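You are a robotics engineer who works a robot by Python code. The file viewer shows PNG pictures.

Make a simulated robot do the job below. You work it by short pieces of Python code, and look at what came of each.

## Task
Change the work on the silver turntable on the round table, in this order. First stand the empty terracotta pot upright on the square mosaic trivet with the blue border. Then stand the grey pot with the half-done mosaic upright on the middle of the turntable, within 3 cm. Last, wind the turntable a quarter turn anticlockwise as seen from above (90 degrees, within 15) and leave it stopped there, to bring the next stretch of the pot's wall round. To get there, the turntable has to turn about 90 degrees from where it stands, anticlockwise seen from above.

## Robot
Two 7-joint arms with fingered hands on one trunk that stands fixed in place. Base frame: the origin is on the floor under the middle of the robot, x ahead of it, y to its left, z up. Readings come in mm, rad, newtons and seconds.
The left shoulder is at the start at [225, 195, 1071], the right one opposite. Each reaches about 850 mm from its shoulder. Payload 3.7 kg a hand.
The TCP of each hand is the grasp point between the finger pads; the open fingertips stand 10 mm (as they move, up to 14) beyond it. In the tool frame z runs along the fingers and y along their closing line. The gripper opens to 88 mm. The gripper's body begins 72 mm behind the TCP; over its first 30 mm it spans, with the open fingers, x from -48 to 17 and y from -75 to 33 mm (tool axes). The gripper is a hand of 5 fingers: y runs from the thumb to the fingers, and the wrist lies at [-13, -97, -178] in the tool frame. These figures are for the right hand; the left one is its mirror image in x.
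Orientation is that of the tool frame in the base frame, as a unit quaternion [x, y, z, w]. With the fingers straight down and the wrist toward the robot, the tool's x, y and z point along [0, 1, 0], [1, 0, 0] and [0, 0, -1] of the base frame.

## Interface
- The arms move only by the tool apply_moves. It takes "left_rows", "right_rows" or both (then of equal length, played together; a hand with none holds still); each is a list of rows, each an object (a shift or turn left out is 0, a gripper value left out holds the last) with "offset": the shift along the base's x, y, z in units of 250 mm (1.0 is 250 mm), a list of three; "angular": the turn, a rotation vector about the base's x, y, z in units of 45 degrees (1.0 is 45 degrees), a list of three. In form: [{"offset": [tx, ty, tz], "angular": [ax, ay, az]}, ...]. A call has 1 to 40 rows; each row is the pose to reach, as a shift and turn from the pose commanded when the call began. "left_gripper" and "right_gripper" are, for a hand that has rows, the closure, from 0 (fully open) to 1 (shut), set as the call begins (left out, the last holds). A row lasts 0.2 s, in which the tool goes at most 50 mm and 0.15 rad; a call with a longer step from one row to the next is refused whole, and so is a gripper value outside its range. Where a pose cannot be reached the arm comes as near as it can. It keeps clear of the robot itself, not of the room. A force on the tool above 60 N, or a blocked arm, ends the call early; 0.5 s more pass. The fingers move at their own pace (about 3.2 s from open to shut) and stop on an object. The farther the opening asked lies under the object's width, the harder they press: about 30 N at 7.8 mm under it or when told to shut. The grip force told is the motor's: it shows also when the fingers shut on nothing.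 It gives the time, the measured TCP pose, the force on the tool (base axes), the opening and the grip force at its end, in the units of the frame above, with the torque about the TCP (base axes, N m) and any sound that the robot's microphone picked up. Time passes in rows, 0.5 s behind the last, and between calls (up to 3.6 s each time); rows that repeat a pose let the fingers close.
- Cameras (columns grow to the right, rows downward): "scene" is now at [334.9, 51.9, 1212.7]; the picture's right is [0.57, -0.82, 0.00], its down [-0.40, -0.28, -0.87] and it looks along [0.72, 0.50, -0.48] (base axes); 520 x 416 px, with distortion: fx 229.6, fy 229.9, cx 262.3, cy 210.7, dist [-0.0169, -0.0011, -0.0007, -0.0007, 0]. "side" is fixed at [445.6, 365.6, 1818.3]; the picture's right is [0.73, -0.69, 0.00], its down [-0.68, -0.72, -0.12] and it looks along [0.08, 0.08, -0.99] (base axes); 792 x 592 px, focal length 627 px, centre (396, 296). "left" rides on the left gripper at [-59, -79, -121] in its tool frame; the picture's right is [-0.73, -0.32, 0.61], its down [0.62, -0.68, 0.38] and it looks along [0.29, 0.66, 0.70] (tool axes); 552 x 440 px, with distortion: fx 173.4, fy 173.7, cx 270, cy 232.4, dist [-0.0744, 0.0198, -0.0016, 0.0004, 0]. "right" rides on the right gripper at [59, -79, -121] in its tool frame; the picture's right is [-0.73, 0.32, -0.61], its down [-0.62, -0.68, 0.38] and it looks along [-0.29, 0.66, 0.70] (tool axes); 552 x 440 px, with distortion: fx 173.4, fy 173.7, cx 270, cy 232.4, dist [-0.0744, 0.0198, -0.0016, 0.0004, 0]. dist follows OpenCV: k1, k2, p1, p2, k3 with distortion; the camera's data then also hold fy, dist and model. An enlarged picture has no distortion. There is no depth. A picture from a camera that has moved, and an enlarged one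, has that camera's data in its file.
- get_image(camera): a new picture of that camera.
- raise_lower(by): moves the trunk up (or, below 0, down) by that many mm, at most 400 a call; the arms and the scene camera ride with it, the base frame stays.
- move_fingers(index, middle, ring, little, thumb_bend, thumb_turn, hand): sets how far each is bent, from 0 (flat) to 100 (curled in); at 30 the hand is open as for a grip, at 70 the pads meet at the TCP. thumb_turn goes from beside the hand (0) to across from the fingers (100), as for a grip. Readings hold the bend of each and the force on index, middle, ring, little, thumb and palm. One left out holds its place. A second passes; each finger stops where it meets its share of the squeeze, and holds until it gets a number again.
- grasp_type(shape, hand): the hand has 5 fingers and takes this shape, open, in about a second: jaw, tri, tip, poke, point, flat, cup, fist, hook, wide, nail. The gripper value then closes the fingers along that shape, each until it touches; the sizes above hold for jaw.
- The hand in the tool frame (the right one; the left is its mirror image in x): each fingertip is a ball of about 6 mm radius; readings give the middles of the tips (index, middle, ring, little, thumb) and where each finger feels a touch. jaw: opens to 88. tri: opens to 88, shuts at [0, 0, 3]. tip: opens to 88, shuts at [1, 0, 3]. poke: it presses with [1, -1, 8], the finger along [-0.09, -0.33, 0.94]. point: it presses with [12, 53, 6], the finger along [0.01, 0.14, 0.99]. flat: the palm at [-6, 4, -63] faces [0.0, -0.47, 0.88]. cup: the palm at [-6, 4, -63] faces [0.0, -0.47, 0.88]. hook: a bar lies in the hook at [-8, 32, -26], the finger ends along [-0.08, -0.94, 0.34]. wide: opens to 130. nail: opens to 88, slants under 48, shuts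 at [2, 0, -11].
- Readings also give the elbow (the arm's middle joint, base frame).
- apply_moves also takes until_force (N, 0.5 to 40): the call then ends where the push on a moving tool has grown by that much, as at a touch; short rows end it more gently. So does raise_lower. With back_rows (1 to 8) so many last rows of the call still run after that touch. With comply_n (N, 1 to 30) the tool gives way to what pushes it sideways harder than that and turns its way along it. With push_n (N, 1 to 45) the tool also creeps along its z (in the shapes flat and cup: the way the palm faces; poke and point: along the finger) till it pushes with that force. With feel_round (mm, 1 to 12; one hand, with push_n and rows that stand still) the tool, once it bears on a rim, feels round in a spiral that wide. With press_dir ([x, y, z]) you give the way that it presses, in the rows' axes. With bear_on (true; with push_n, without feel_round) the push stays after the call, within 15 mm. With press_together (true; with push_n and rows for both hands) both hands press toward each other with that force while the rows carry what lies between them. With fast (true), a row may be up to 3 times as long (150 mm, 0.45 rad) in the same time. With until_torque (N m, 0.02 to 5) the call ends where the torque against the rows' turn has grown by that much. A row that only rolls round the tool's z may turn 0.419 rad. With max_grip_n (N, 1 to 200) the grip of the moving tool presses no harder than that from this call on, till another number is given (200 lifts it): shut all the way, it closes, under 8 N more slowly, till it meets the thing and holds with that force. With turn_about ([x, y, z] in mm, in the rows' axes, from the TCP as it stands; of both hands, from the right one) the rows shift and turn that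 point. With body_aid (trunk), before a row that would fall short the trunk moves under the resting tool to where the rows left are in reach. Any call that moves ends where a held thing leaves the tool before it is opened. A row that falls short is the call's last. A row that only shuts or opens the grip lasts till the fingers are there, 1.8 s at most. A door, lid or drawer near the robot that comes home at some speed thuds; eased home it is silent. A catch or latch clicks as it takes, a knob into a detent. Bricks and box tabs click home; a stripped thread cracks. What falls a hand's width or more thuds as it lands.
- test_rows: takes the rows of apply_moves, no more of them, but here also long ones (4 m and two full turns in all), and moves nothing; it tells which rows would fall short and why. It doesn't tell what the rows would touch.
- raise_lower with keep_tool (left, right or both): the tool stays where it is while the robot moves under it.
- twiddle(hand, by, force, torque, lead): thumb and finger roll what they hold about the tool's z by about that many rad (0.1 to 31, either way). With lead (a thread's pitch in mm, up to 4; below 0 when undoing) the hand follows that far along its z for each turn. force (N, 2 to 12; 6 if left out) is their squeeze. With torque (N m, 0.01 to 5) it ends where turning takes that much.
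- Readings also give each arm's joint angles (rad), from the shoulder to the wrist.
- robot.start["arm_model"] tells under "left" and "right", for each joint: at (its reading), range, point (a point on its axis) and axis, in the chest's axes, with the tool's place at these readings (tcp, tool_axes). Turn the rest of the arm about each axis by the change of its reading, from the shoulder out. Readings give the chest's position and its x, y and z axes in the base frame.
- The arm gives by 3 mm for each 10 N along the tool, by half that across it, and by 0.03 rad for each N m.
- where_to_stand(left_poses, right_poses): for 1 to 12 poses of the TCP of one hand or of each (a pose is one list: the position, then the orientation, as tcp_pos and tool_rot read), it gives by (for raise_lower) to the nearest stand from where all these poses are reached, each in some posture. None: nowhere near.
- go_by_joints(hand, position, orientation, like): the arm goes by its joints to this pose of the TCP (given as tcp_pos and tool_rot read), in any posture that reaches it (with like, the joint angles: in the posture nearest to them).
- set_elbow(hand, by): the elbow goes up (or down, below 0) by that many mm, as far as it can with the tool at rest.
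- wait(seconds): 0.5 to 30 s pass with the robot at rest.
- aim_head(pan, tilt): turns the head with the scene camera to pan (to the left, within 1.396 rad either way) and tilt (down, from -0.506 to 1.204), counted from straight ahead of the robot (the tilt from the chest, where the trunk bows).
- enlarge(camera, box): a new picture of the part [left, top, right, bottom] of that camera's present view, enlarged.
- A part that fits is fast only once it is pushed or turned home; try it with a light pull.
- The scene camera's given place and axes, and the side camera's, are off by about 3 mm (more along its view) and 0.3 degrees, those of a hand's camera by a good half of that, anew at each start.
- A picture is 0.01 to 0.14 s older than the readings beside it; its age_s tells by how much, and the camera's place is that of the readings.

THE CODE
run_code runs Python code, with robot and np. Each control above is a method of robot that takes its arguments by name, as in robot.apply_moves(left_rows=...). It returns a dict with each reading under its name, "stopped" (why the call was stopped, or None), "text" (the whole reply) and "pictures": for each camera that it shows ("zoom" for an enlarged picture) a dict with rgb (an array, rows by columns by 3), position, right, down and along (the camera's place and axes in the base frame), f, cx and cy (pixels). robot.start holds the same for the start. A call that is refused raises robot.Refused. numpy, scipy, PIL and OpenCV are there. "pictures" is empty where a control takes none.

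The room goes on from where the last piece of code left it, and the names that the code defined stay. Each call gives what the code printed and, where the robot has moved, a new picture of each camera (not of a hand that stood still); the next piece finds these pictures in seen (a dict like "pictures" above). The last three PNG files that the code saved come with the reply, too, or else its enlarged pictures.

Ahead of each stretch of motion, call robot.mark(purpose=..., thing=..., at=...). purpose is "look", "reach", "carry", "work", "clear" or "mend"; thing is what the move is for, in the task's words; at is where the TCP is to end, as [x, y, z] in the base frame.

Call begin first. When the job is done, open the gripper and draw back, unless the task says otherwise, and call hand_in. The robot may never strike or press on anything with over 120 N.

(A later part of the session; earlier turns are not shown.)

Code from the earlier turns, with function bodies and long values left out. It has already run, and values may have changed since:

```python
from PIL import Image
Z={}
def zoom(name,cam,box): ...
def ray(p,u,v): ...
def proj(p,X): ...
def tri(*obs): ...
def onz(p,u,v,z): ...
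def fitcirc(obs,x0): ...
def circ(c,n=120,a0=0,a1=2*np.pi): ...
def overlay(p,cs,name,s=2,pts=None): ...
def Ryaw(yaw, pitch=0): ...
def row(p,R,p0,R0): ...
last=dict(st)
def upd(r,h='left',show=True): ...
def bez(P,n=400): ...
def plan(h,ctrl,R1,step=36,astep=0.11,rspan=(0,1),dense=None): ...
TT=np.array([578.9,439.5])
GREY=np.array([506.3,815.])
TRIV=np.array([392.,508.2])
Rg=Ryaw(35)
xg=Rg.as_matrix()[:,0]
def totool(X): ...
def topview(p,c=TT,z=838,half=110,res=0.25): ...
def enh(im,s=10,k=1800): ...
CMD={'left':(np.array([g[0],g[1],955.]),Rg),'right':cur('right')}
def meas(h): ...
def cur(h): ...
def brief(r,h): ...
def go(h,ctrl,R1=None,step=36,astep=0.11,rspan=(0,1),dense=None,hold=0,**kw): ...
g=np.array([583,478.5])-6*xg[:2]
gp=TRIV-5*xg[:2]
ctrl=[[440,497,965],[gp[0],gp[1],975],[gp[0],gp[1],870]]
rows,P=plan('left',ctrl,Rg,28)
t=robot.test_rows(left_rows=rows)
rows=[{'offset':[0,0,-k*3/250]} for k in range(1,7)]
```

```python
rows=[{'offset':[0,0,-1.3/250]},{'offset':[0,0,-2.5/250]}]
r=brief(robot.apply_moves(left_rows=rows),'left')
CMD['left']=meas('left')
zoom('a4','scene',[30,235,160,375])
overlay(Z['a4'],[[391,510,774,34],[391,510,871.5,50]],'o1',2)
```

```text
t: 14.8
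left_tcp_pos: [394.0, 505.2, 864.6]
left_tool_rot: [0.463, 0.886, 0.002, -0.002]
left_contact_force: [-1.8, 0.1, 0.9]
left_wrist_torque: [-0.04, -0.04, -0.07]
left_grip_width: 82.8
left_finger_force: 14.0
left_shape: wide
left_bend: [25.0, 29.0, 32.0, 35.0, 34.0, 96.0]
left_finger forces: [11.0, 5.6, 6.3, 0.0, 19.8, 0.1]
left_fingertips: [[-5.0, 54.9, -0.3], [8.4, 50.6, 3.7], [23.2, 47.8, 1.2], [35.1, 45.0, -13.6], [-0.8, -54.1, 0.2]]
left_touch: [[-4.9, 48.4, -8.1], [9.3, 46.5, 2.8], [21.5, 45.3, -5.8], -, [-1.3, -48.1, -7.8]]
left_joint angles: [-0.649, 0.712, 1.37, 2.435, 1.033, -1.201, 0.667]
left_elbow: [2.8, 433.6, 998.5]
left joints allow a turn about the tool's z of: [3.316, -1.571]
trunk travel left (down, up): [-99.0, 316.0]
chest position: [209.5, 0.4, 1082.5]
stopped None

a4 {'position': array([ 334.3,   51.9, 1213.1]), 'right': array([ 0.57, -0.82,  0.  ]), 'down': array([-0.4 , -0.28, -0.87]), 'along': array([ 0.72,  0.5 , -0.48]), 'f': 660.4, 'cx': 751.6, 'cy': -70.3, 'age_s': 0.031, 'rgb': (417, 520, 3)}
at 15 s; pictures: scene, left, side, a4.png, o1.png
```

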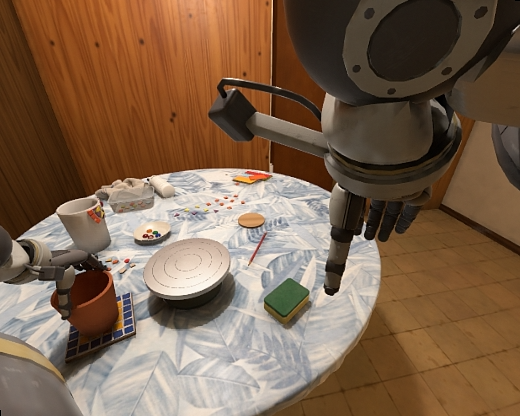

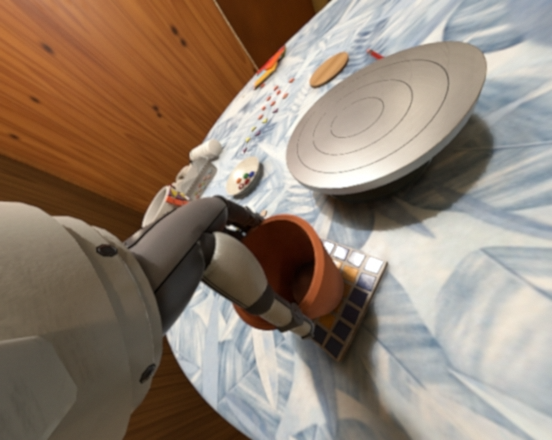

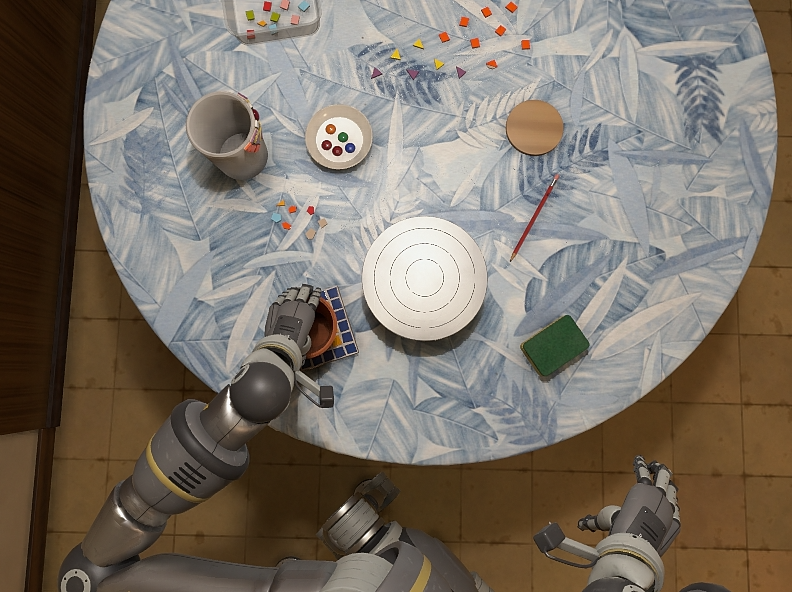

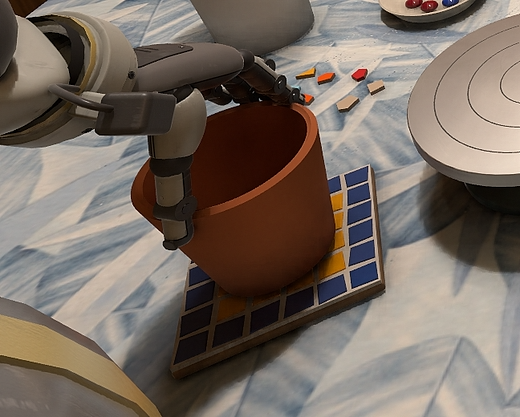

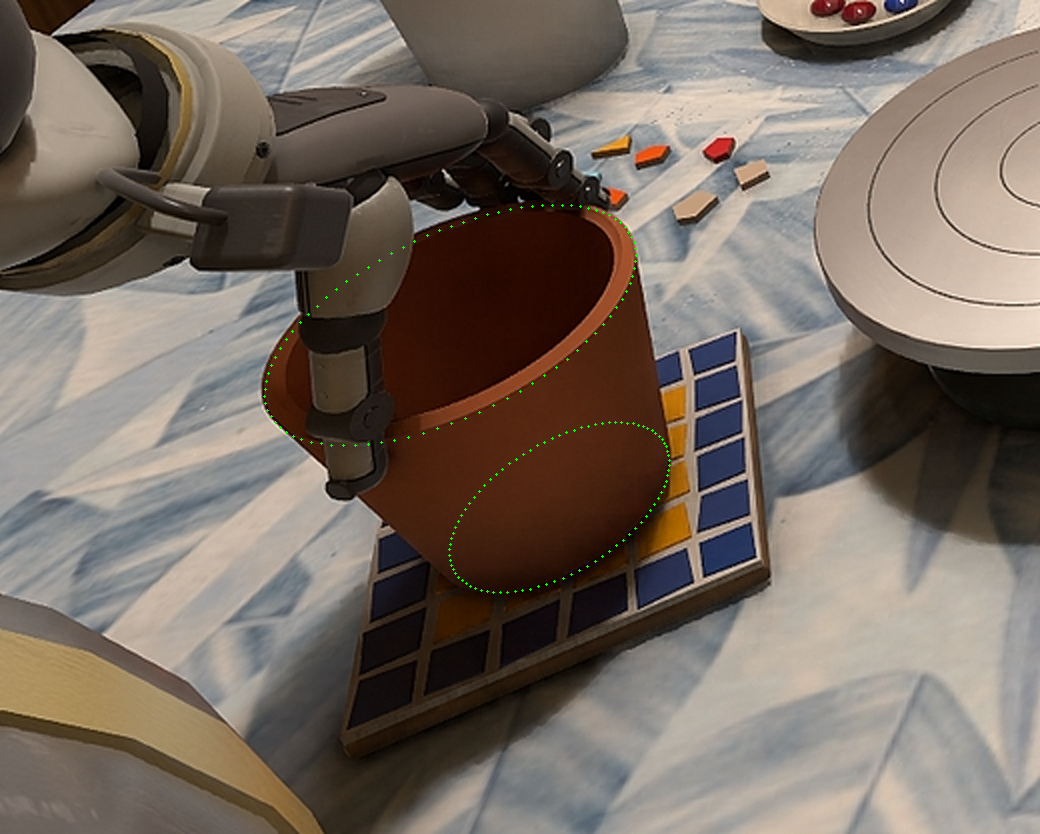

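```python
p=cur('left')[0]
robot.mark(purpose='clear',thing='empty terracotta pot',at=[float(p[0]),float(p[1]),float(p[2])])
r=brief(robot.apply_moves(left_rows=[{}],left_gripper=0),'left')
Rg2=Ryaw(58);xg2=Rg2.as_matrix()[:,0]
g2=GREY-5*xg2[:2]
if r['left_grip_width']>120:
    robot.mark(purpose='reach',thing='grey pot with the half-done mosaic',at=[float(g2[0]),float(g2[1]),891.])
    ctrl=[[p[0],p[1],975],[p[0]+10,p[1]+30,975],[g2[0],g2[1]-10,1000],[g2[0],g2[1],925]]
    rows,P=plan('left',ctrl,Rg2,38,rspan=(0.1,0.85));print(P.round(0))
    r=go('left',ctrl,Rg2,step=38,rspan=(0.1,0.85))
    zoom('a4','scene',[40,150,140,260]);zoom('a2','left',[180,160,380,360]);zoom('a3','side',[160,45,310,195])
    p,R=meas('left');tips=R.apply(np.array(last['left_fingertips']))+p
    for k,s in (('a2',2),('a4',2),('a3',1.3)): overlay(Z[k],[[506.3,815,907,52]],'o'+k,s,tips)
```

```text
t: 16.6
left_tcp_pos: [394.4, 504.5, 864.7]
left_tool_rot: [0.463, 0.886, 0.002, -0.002]
left_contact_force: [-0.5, -0.3, -0.4]
left_mean force: [0.02, 0.34, 0.91]
left_wrist_torque: [0.03, -0.01, 0.01]
left_grip_width: 129.5
left_finger_force: 0.1
left_shape: wide
left_bend: [13.0, 15.0, 12.0, 2.0, 0.0, 100.0]
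left_finger forces: [0.0, 0.1, 0.1, 0.0, 0.0, 0.0]
left_fingertips: [[-5.1, 70.0, -11.6], [9.5, 71.8, -10.9], [23.6, 72.3, -13.9], [37.7, 63.4, -29.0], [0.3, -70.8, -12.6]]
left_joint angles: [-0.649, 0.712, 1.367, 2.435, 1.03, -1.201, 0.667]
left_elbow: [3.4, 437.7, 999.4]
left joints allow a turn about the tool's z of: [3.316, -1.571]
trunk travel left (down, up): [-99.0, 316.0]
chest position: [209.8, 0.4, 1082.4]
stopped None

[[394. 505. 868.]
 [394. 505. 878.]
 [395. 507. 895.]
 [396. 512. 918.]
 [402. 526. 941.]
 [412. 552. 957.]
 [424. 584. 967.]
 [437. 618. 972.]
 [451. 653. 974.]
 [464. 688. 974.]
 [477. 721. 971.]
 [489. 751. 966.]
 [498. 776. 959.]
 [505. 796. 949.]
 [509. 807. 938.]
 [510. 812. 928.]
 [511. 812. 925.]]
t: 20.4
left_tcp_pos: [512.3, 811.6, 923.8]
left_tool_rot: [0.276, 0.961, -0.001, 0.0]
left_contact_force: [0.3, -0.4, -0.1]
left_wrist_torque: [0.01, 0.01, -0.02]
left_grip_width: 129.6
left_finger_force: 0.0
left_shape: wide
left_bend: [13.0, 15.0, 12.0, 0.0, 0.0, 100.0]
left_finger forces: [0.0, 0.1, 0.0, 0.0, 0.0, 0.1]
left_fingertips: [[-5.1, 70.0, -11.6], [9.5, 71.8, -10.9], [23.6, 72.3, -13.9], [37.9, 64.4, -31.4], [0.3, -70.8, -12.6]]
left_joint angles: [-0.689, 1.48, 1.48, 1.016, 1.23, -1.089, 0.412]
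left_elbow: [223.3, 527.7, 1071.0]
left joints allow a turn about the tool's z of: [0.698, -1.222]
trunk travel left (down, up): [-99.0, 316.0]
chest position: [210.2, 0.1, 1082.7]
stopped None

a4 {'position': array([ 333.9,   51.9, 1213.8]), 'right': array([ 0.57, -0.82,  0.  ]), 'down': array([-0.4 , -0.28, -0.87]), 'along': array([ 0.72,  0.5 , -0.48]), 'f': 857.1, 'cx': 911.0, 'cy': 229.5, 'age_s': 0.036, 'rgb': (417, 520, 3)}
a2 {'position': array([ 519.7,  714.7, 1044.1]), 'right': array([ 0.45, -0.66, -0.6 ]), 'down': array([-0.89, -0.25, -0.38]), 'along': array([ 0.1 ,  0.71, -0.7 ]), 'f': 364.8, 'cx': 253.2, 'cy': 157.4, 'age_s': 0.02, 'rgb': (443, 552, 3)}
a3 {'position': array([ 445.6,  365.6, 1818.3]), 'right': array([ 0.73, -0.69,  0.  ]), 'down': array([-0.68, -0.72, -0.12]), 'along': array([ 0.08,  0.08, -0.99]), 'f': 2475.6, 'cx': 1031.4, 'cy': 990.6, 'age_s': 0.052, 'rgb': (592, 792, 3)}
at 20 s; pictures: scene, left, side, oa2.png, oa4.png, oa3.png
```

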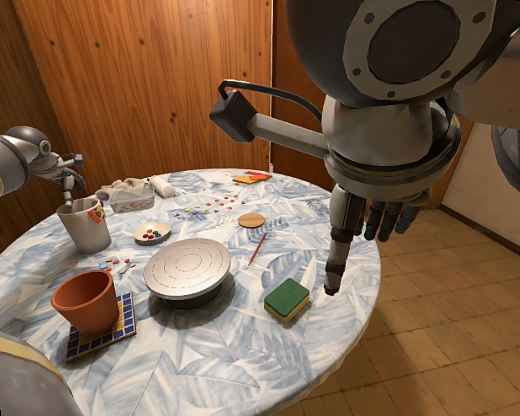

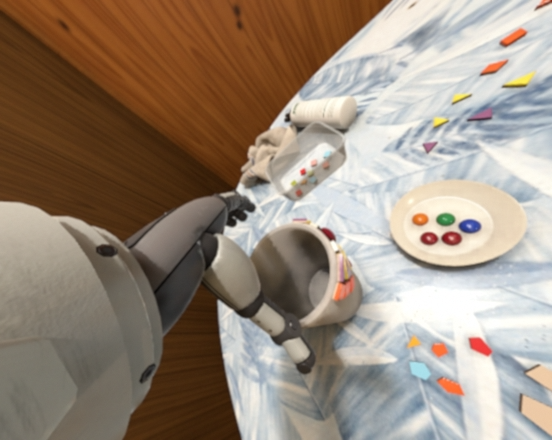

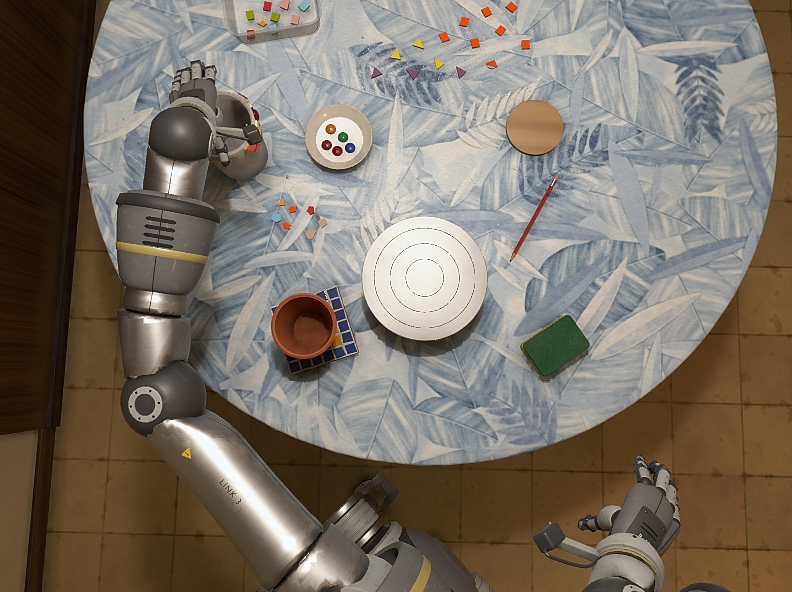

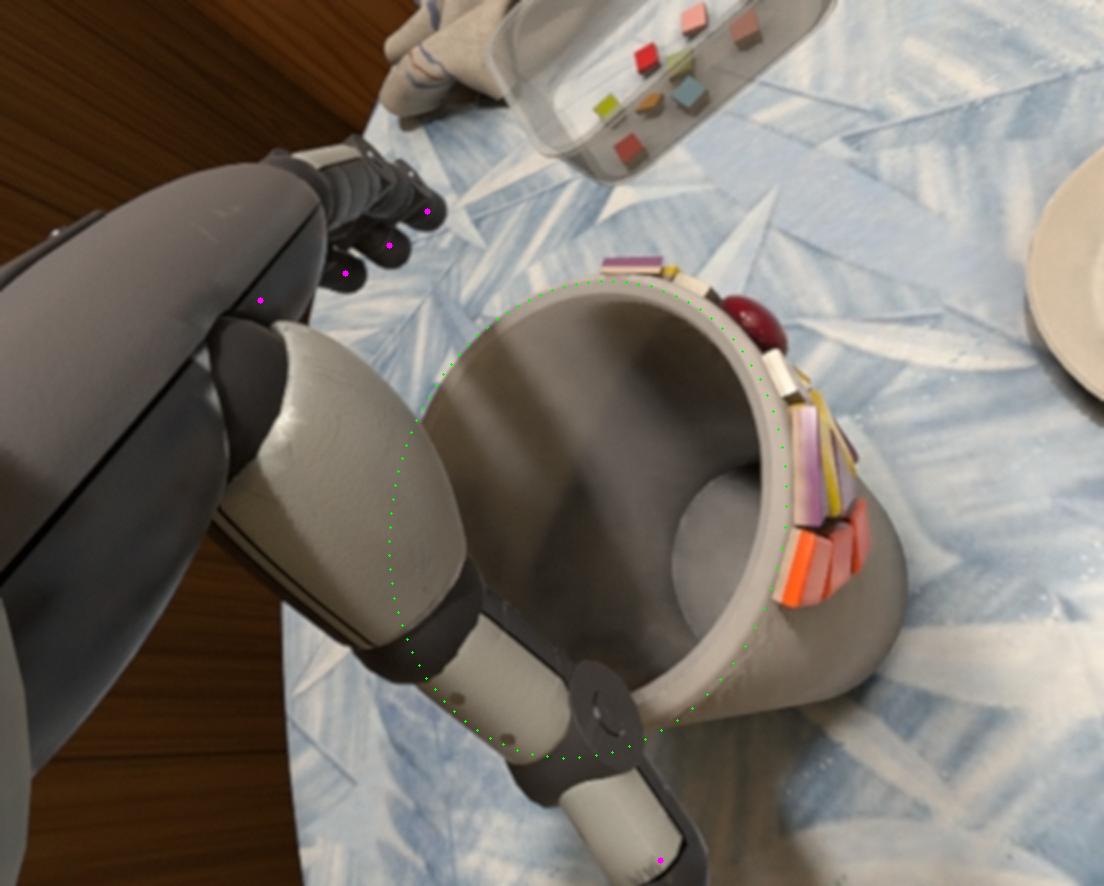

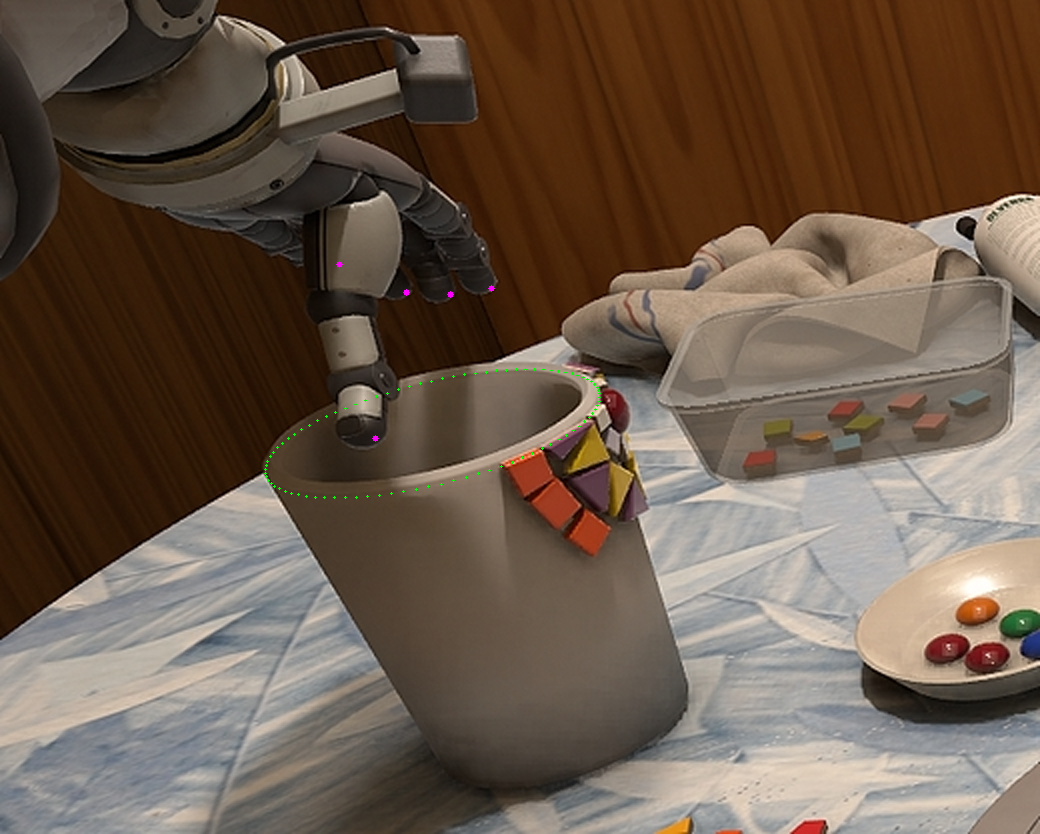

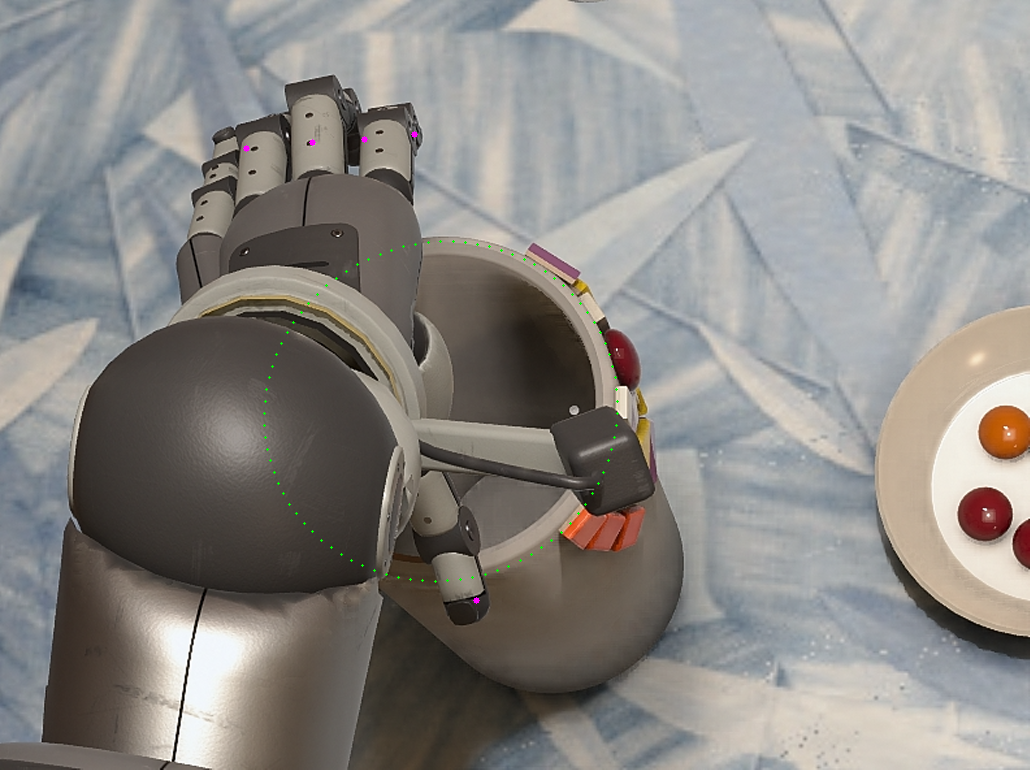

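```python
CMD['left']=(np.array([511.5,812,924.3]),Rg2)
g2=np.array([511.3,813.1])
go('left',[[g2[0],g2[1],892]],step=14)
r=brief(robot.apply_moves(left_rows=[{}],left_gripper=1,max_grip_n=18),'left')
zgrip2=r['left_tcp_pos'][2]
f=r['left_finger forces']
if f[4]>8 and sum(f[:4])>8:
    tp=TT-4.5*xg2[:2]
    robot.mark(purpose='carry',thing='grey pot with the half-done mosaic',at=[float(tp[0]),float(tp[1]),971.])
    r=go('left',[[g2[0],g2[1],916]],step=8)
zoom('a4','scene',[40,150,140,260]);zoom('a2','left',[180,160,380,360]);zoom('a3','side',[160,45,310,195])
```

```text
t: 21.5
left_tcp_pos: [510.7, 813.4, 892.4]
left_tool_rot: [0.274, 0.962, -0.001, 0.001]
left_contact_force: [-1.1, 0.2, -1.4]
left_wrist_torque: [-0.02, 0.0, -0.01]
left_grip_width: 129.6
left_finger_force: 0.0
left_shape: wide
left_bend: [13.0, 15.0, 12.0, 0.0, 0.0, 100.0]
left_finger forces: [0.0, 0.0, 0.1, 0.0, 0.0, 0.0]
left_fingertips: [[-5.1, 70.0, -11.6], [9.5, 71.8, -10.9], [23.6, 72.3, -13.9], [37.9, 64.4, -31.4], [0.3, -70.8, -12.6]]
left_joint angles: [-0.719, 1.47, 1.389, 1.023, 1.278, -0.991, 0.443]
left_elbow: [223.0, 530.9, 1064.8]
left joints allow a turn about the tool's z of: [0.698, -1.222]
trunk travel left (down, up): [-99.0, 316.0]
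chest position: [210.2, 0.1, 1082.7]
stopped None

t: 23.5
left_tcp_pos: [510.1, 814.2, 892.8]
left_tool_rot: [0.276, 0.961, -0.001, 0.001]
left_contact_force: [-0.9, 0.4, 2.3]
left_mean force: [0.22, 1.03, 0.97]
left_wrist_torque: [0.15, -0.1, -0.04]
left_grip_width: 101.7
left_finger_force: 17.7
left_shape: wide
left_bend: [25.0, 26.0, 28.0, 28.0, 7.0, 98.0]
left_finger forces: [9.1, 6.8, 3.3, 0.0, 18.8, 0.1]
left_fingertips: [[-4.2, 58.5, -3.9], [10.1, 56.0, 1.5], [23.0, 53.4, -1.2], [37.3, 50.4, -17.1], [-0.2, -55.3, -1.7]]
left_touch: [[-4.8, 53.4, -11.7], [7.9, 52.9, 0.5], [22.9, 51.5, -7.0], -, [-0.4, -50.8, -12.0]]
left_joint angles: [-0.717, 1.468, 1.391, 1.025, 1.276, -0.991, 0.442]
left_elbow: [222.9, 530.9, 1067.5]
left joints allow a turn about the tool's z of: [0.698, -1.222]
trunk travel left (down, up): [-99.0, 316.0]
chest position: [210.1, -0.0, 1082.8]
stopped None

t: 24.9
left_tcp_pos: [512.0, 814.3, 915.4]
left_tool_rot: [0.274, 0.962, -0.002, 0.001]
left_contact_force: [0.3, -0.7, -5.6]
left_wrist_torque: [0.0, 0.01, 0.02]
left_grip_width: 100.1
left_finger_force: 18.0
left_shape: wide
left_bend: [24.0, 26.0, 27.0, 29.0, 13.0, 97.0]
left_finger forces: [10.3, 8.3, 5.0, 0.0, 23.6, 0.0]
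left_fingertips: [[-4.2, 58.5, -3.9], [10.1, 57.5, -0.8], [22.5, 54.3, -1.6], [37.1, 49.6, -17.4], [0.4, -55.0, -1.9]]
left_touch: [[-5.3, 53.2, -11.6], [8.6, 53.4, -0.7], [22.2, 49.6, -7.7], -, [-0.3, -51.0, -10.4]]
left_joint angles: [-0.674, 1.475, 1.44, 1.019, 1.237, -1.068, 0.417]
left_elbow: [223.3, 528.7, 1068.6]
left joints allow a turn about the tool's z of: [0.698, -1.222]
trunk travel left (down, up): [-99.0, 316.0]
chest position: [208.1, 1.7, 1083.1]
stopped None

a4 {'position': array([ 334.5,   52.7, 1213.6]), 'right': array([ 0.57, -0.82,  0.  ]), 'down': array([-0.4 , -0.28, -0.87]), 'along': array([ 0.72,  0.5 , -0.49]), 'f': 857.1, 'cx': 911.0, 'cy': 229.5, 'age_s': 0.037, 'rgb': (417, 520, 3)}
a2 {'position': array([ 518.7,  715.9, 1035.3]), 'right': array([ 0.45, -0.66, -0.6 ]), 'down': array([-0.89, -0.25, -0.38]), 'along': array([ 0.1 ,  0.71, -0.7 ]), 'f': 364.8, 'cx': 253.2, 'cy': 157.4, 'age_s': 0.021, 'rgb': (443, 552, 3)}
a3 {'position': array([ 445.6,  365.6, 1818.3]), 'right': array([ 0.73, -0.69,  0.  ]), 'down': array([-0.68, -0.72, -0.12]), 'along': array([ 0.08,  0.08, -0.99]), 'f': 2475.6, 'cx': 1031.4, 'cy': 990.6, 'age_s': 0.086, 'rgb': (592, 792, 3)}
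at 25 s; pictures: scene, left, side, a4.png, a2.png, a3.png
```

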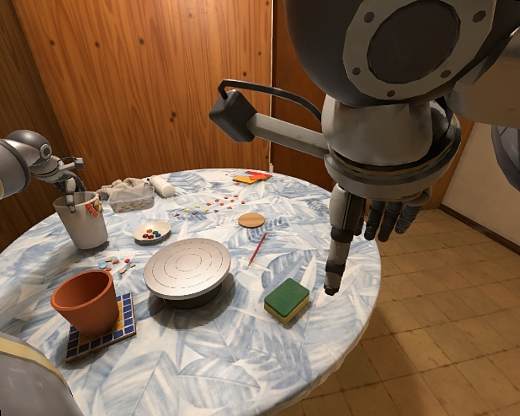

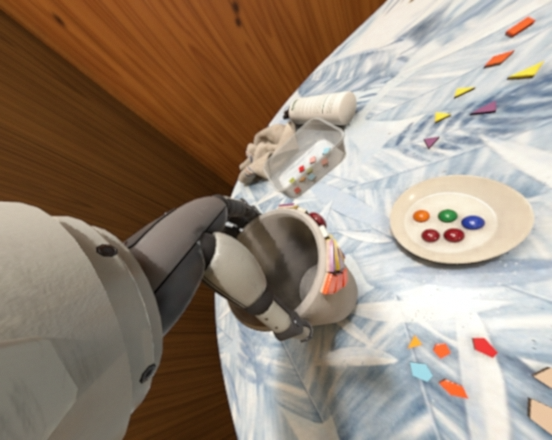

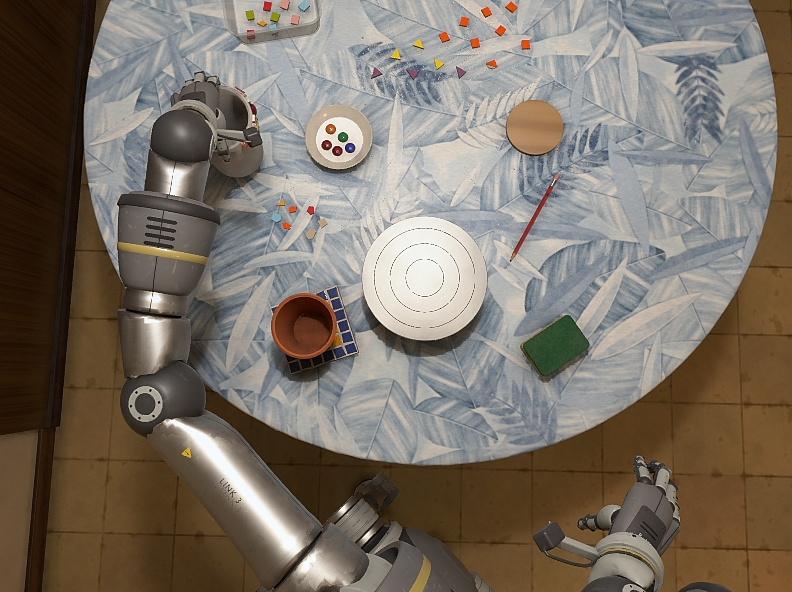

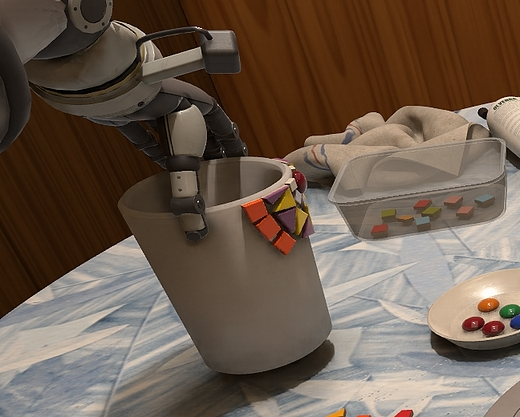

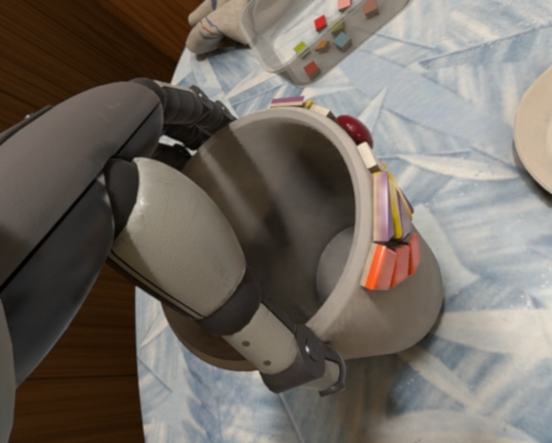

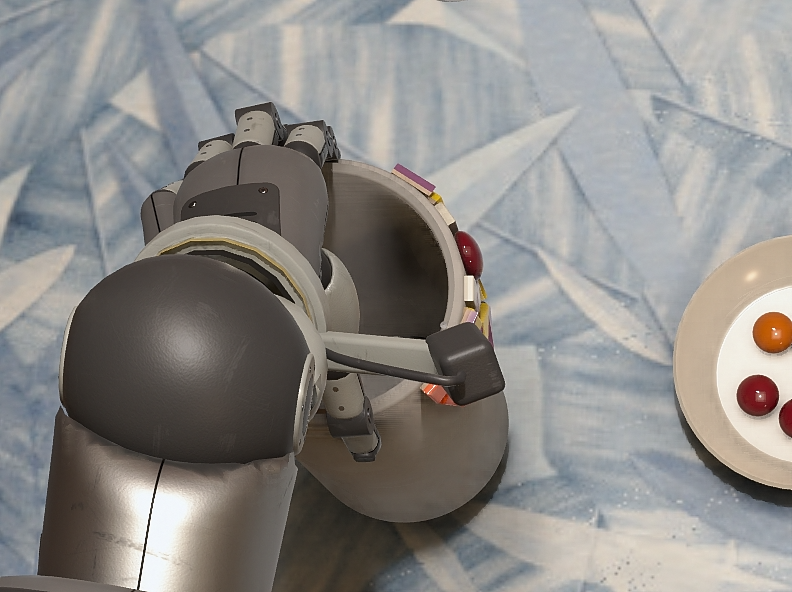

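```python
Rg3=Ryaw(50);M=Rg3.as_matrix()
tp=TT-(4.5*M[:,0]+1.5*M[:,1])[:2]
ctrl=[[515,805,1030],[590,600,1015],[tp[0],tp[1],1035],[tp[0],tp[1],980]]
rows,P=plan('left',ctrl,Rg3,30)
print(len(rows),[(int(np.linalg.norm(p[:2]-TT)),int(np.linalg.norm(p[:2]-TRIV)),int(p[2]-131)) for p in P])
t=robot.test_rows(left_rows=rows);print(t['text'])
if 'every row is in reach' in t['text']:
    r=go('left',ctrl,Rg3,step=30)
    zoom('a4','scene',[125,160,250,310]);zoom('a2','left',[180,160,420,400]);zoom('a3','side',[345,195,505,355])
    for k,s in (('a2',2),('a4',2),('a3',1.3)): overlay(Z[k],[[*TT,993,52],[*TT,848,42]],'o'+k,s)
```

```text
24 [(379, 327, 786), (378, 326, 792), (376, 325, 801), (371, 321, 813), (362, 314, 826), (348, 304, 839), (330, 290, 850), (308, 275, 860), (284, 258, 867), (257, 242, 874), (229, 226, 878), (201, 212, 882), (172, 200, 884), (144, 192, 885), (117, 187, 886), (91, 185, 885), (67, 186, 883), (46, 189, 881), (27, 193, 877), (12, 197, 871), (3, 200, 864), (3, 202, 856), (4, 202, 850), (4, 202, 849)]
every row is in reach
left fingertips at the last pose, as now bent (base frame): [[622.0, 477.0, 983.0], [610.0, 486.0, 980.0], [598.0, 492.0, 981.0], [584.0, 497.0, 997.0], [546.0, 393.0, 982.0]]
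t: 30.0
left_tcp_pos: [582.0, 435.4, 978.6]
left_tool_rot: [0.339, 0.941, -0.004, 0.001]
left_contact_force: [0.5, 0.2, -5.2]
left_wrist_torque: [-0.03, 0.0, 0.0]
left_grip_width: 100.4
left_finger_force: 18.1
left_shape: wide
left_bend: [25.0, 26.0, 28.0, 29.0, 10.0, 97.0]
left_finger forces: [8.8, 7.8, 5.7, 0.0, 21.9, 0.0]
left_fingertips: [[-5.3, 56.8, -4.2], [10.2, 55.9, 0.4], [23.2, 53.2, -1.1], [37.1, 49.6, -17.4], [-0.3, -56.8, -1.3]]
left_touch: [[-4.7, 53.8, -11.3], [8.5, 52.8, 0.8], [21.9, 49.2, -6.5], -, [-0.2, -51.2, -12.6]]
left_joint angles: [-0.579, 1.581, 1.508, 2.197, 1.098, -1.733, 1.405]
left_elbow: [254.6, 527.5, 1081.6]
left joints allow a turn about the tool's z of: [4.014, -0.349]
trunk travel left (down, up): [-99.0, 316.0]
chest position: [208.0, 1.3, 1083.2]
stopped None

a4 {'position': array([ 334.3,   52.3, 1213.8]), 'right': array([ 0.57, -0.82,  0.  ]), 'down': array([-0.4 , -0.28, -0.87]), 'along': array([ 0.72,  0.5 , -0.49]), 'f': 634.3, 'cx': 468.3, 'cy': 140.4, 'age_s': 0.023, 'rgb': (417, 520, 3)}
a2 {'position': array([ 575.6,  337.1, 1100. ]), 'right': array([ 0.35, -0.72, -0.6 ]), 'down': array([-0.92, -0.13, -0.38]), 'along': array([ 0.2 ,  0.69, -0.7 ]), 'f': 298.9, 'cx': 220.1, 'cy': 131.0, 'age_s': 0.041, 'rgb': (443, 552, 3)}
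a3 {'position': array([ 445.6,  365.6, 1818.3]), 'right': array([ 0.73, -0.69,  0.  ]), 'down': array([-0.68, -0.72, -0.12]), 'along': array([ 0.08,  0.08, -0.99]), 'f': 2320.9, 'cx': 288.7, 'cy': 373.7, 'age_s': 0.073, 'rgb': (592, 792, 3)}
at 30 s; pictures: scene, left, side, oa2.png, oa4.png, oa3.png
```

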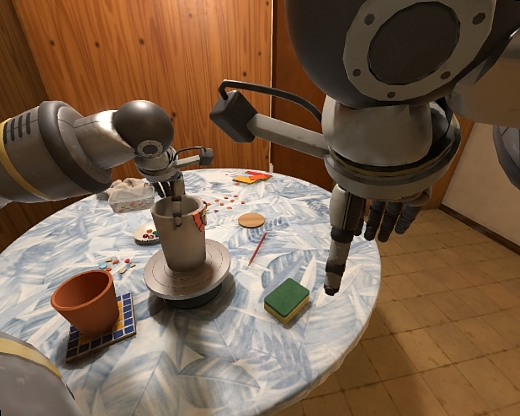

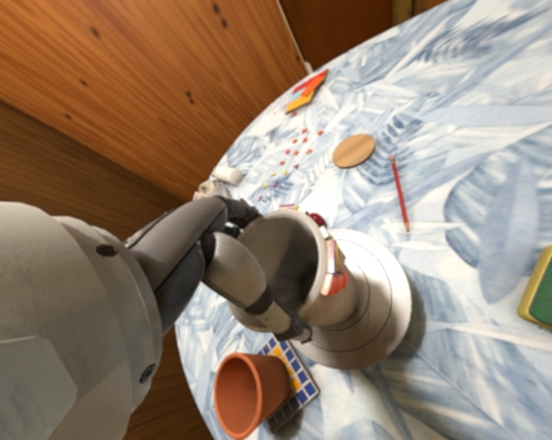

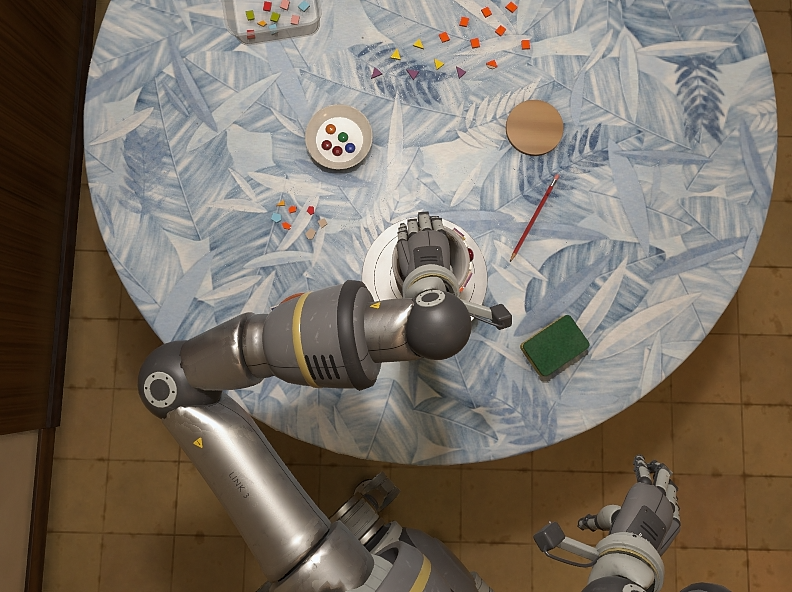

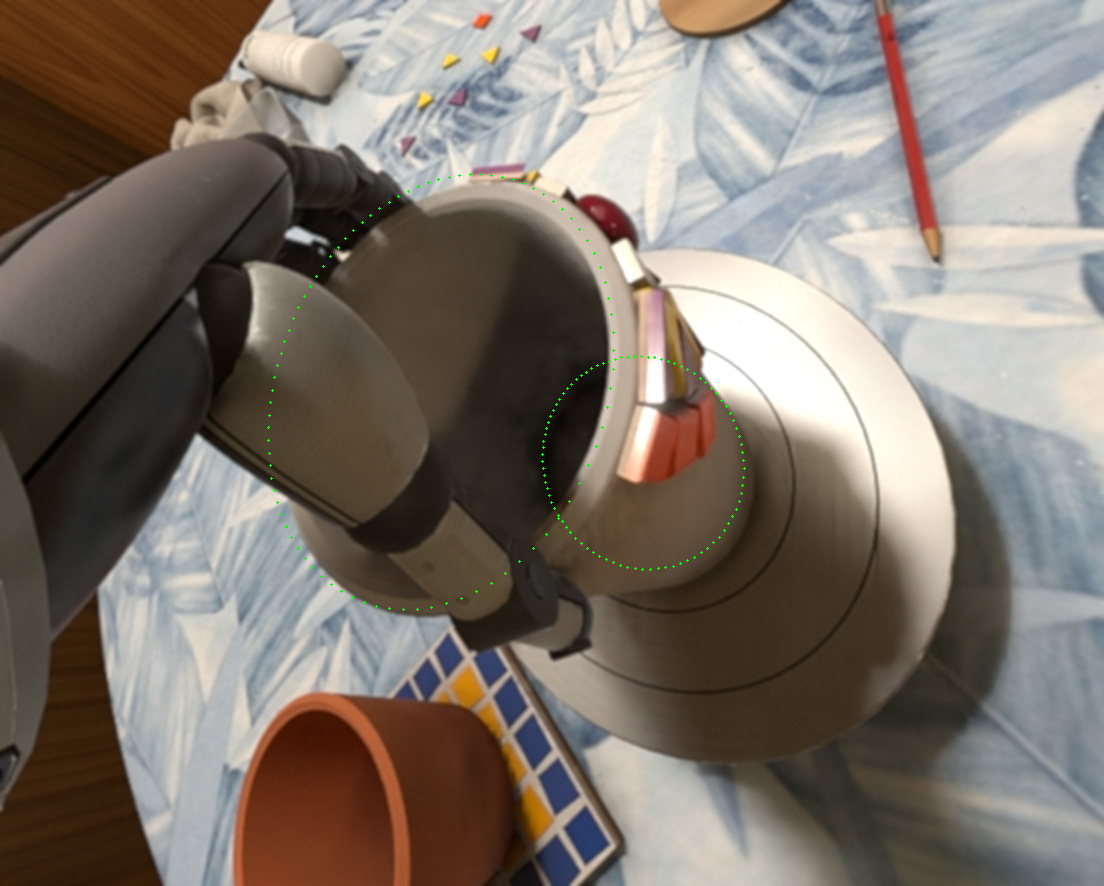

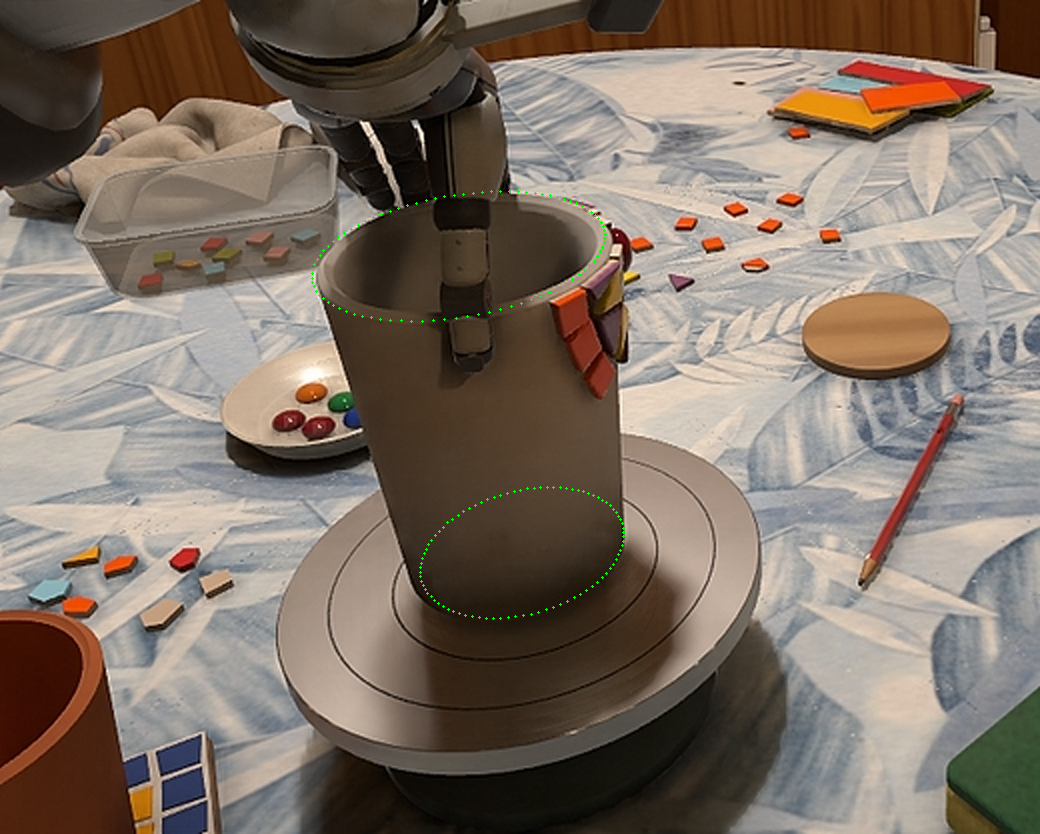

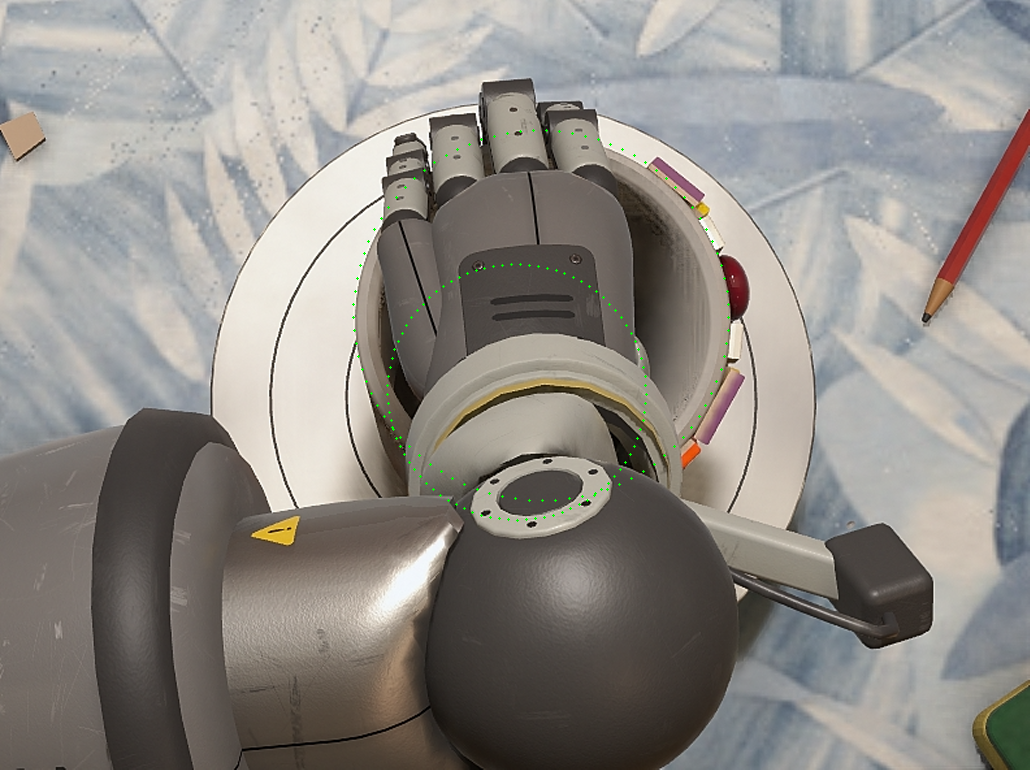

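```python
Z['pre_h']=Z['a4'];Z['pre_s']=Z['a3'];zoom('pre_h2','scene',[140,230,235,305])
rows=[{'offset':[1/250,1.5/250,-k*3/250]} for k in range(1,8)]
r=brief(robot.apply_moves(left_rows=rows,until_force=7),'left')
CMD['left']=(meas('left')[0],Rg3)
zoom('a4','scene',[125,160,250,310]);zoom('a3','side',[345,195,505,355])
overlay(Z['a4'],[[*TT,982,52],[*TT,838,42]],'o1',2)
```

```text
pre_h2 {'position': array([ 334.3,   52.3, 1213.8]), 'right': array([ 0.57, -0.82,  0.  ]), 'down': array([-0.4 , -0.28, -0.87]), 'along': array([ 0.72,  0.5 , -0.49]), 'f': 1245.0, 'cx': 667.9, 'cy': -101.4, 'age_s': 0.023, 'rgb': (417, 520, 3)}
t: 31.7
left_tcp_pos: [581.8, 436.1, 970.2]
left_tool_rot: [0.339, 0.941, -0.004, 0.002]
left_contact_force: [-0.4, 0.3, -2.5]
left_wrist_torque: [-0.01, -0.02, 0.0]
left_grip_width: 100.5
left_finger_force: 18.4
left_shape: wide
left_bend: [26.0, 26.0, 28.0, 29.0, 9.0, 98.0]
left_finger forces: [8.4, 7.8, 5.8, 0.0, 22.2, 0.1]
left_fingertips: [[-5.3, 56.8, -4.2], [10.2, 55.9, 0.4], [23.2, 53.2, -1.1], [37.1, 49.6, -17.4], [0.9, -57.1, -2.3]]
left_touch: [[-5.9, 53.8, -11.4], [8.1, 52.4, 1.4], [22.0, 49.8, -5.4], -, [1.0, -52.1, -11.7]]
left_joint angles: [-0.586, 1.573, 1.485, 2.197, 1.082, -1.709, 1.408]
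left_elbow: [256.0, 525.9, 1079.2]
left joints allow a turn about the tool's z of: [4.014, -0.524]
trunk travel left (down, up): [-100.0, 315.0]
chest position: [207.7, 1.2, 1083.3]
stopped in row 6 (left hand): the force on the tool changed by as much as was asked; the commanded pose now lies on the row's line, as far along as the tool got
stopped stopped in row 6 (left hand): the force on the tool changed by as much as was asked; the commanded pose now lies on the row's line, as far along as the tool got

a4 {'position': array([ 334.1,   52.2, 1213.8]), 'right': array([ 0.57, -0.82,  0.  ]), 'down': array([-0.4 , -0.28, -0.87]), 'along': array([ 0.72,  0.5 , -0.48]), 'f': 634.3, 'cx': 468.3, 'cy': 140.4, 'age_s': 0.043, 'rgb': (417, 520, 3)}
a3 {'position': array([ 445.6,  365.6, 1818.3]), 'right': array([ 0.73, -0.69,  0.  ]), 'down': array([-0.68, -0.72, -0.12]), 'along': array([ 0.08,  0.08, -0.99]), 'f': 2320.9, 'cx': 288.7, 'cy': 373.7, 'age_s': 0.092, 'rgb': (592, 792, 3)}
at 32 s; pictures: scene, left, side, a4.png, a3.png, o1.png
```

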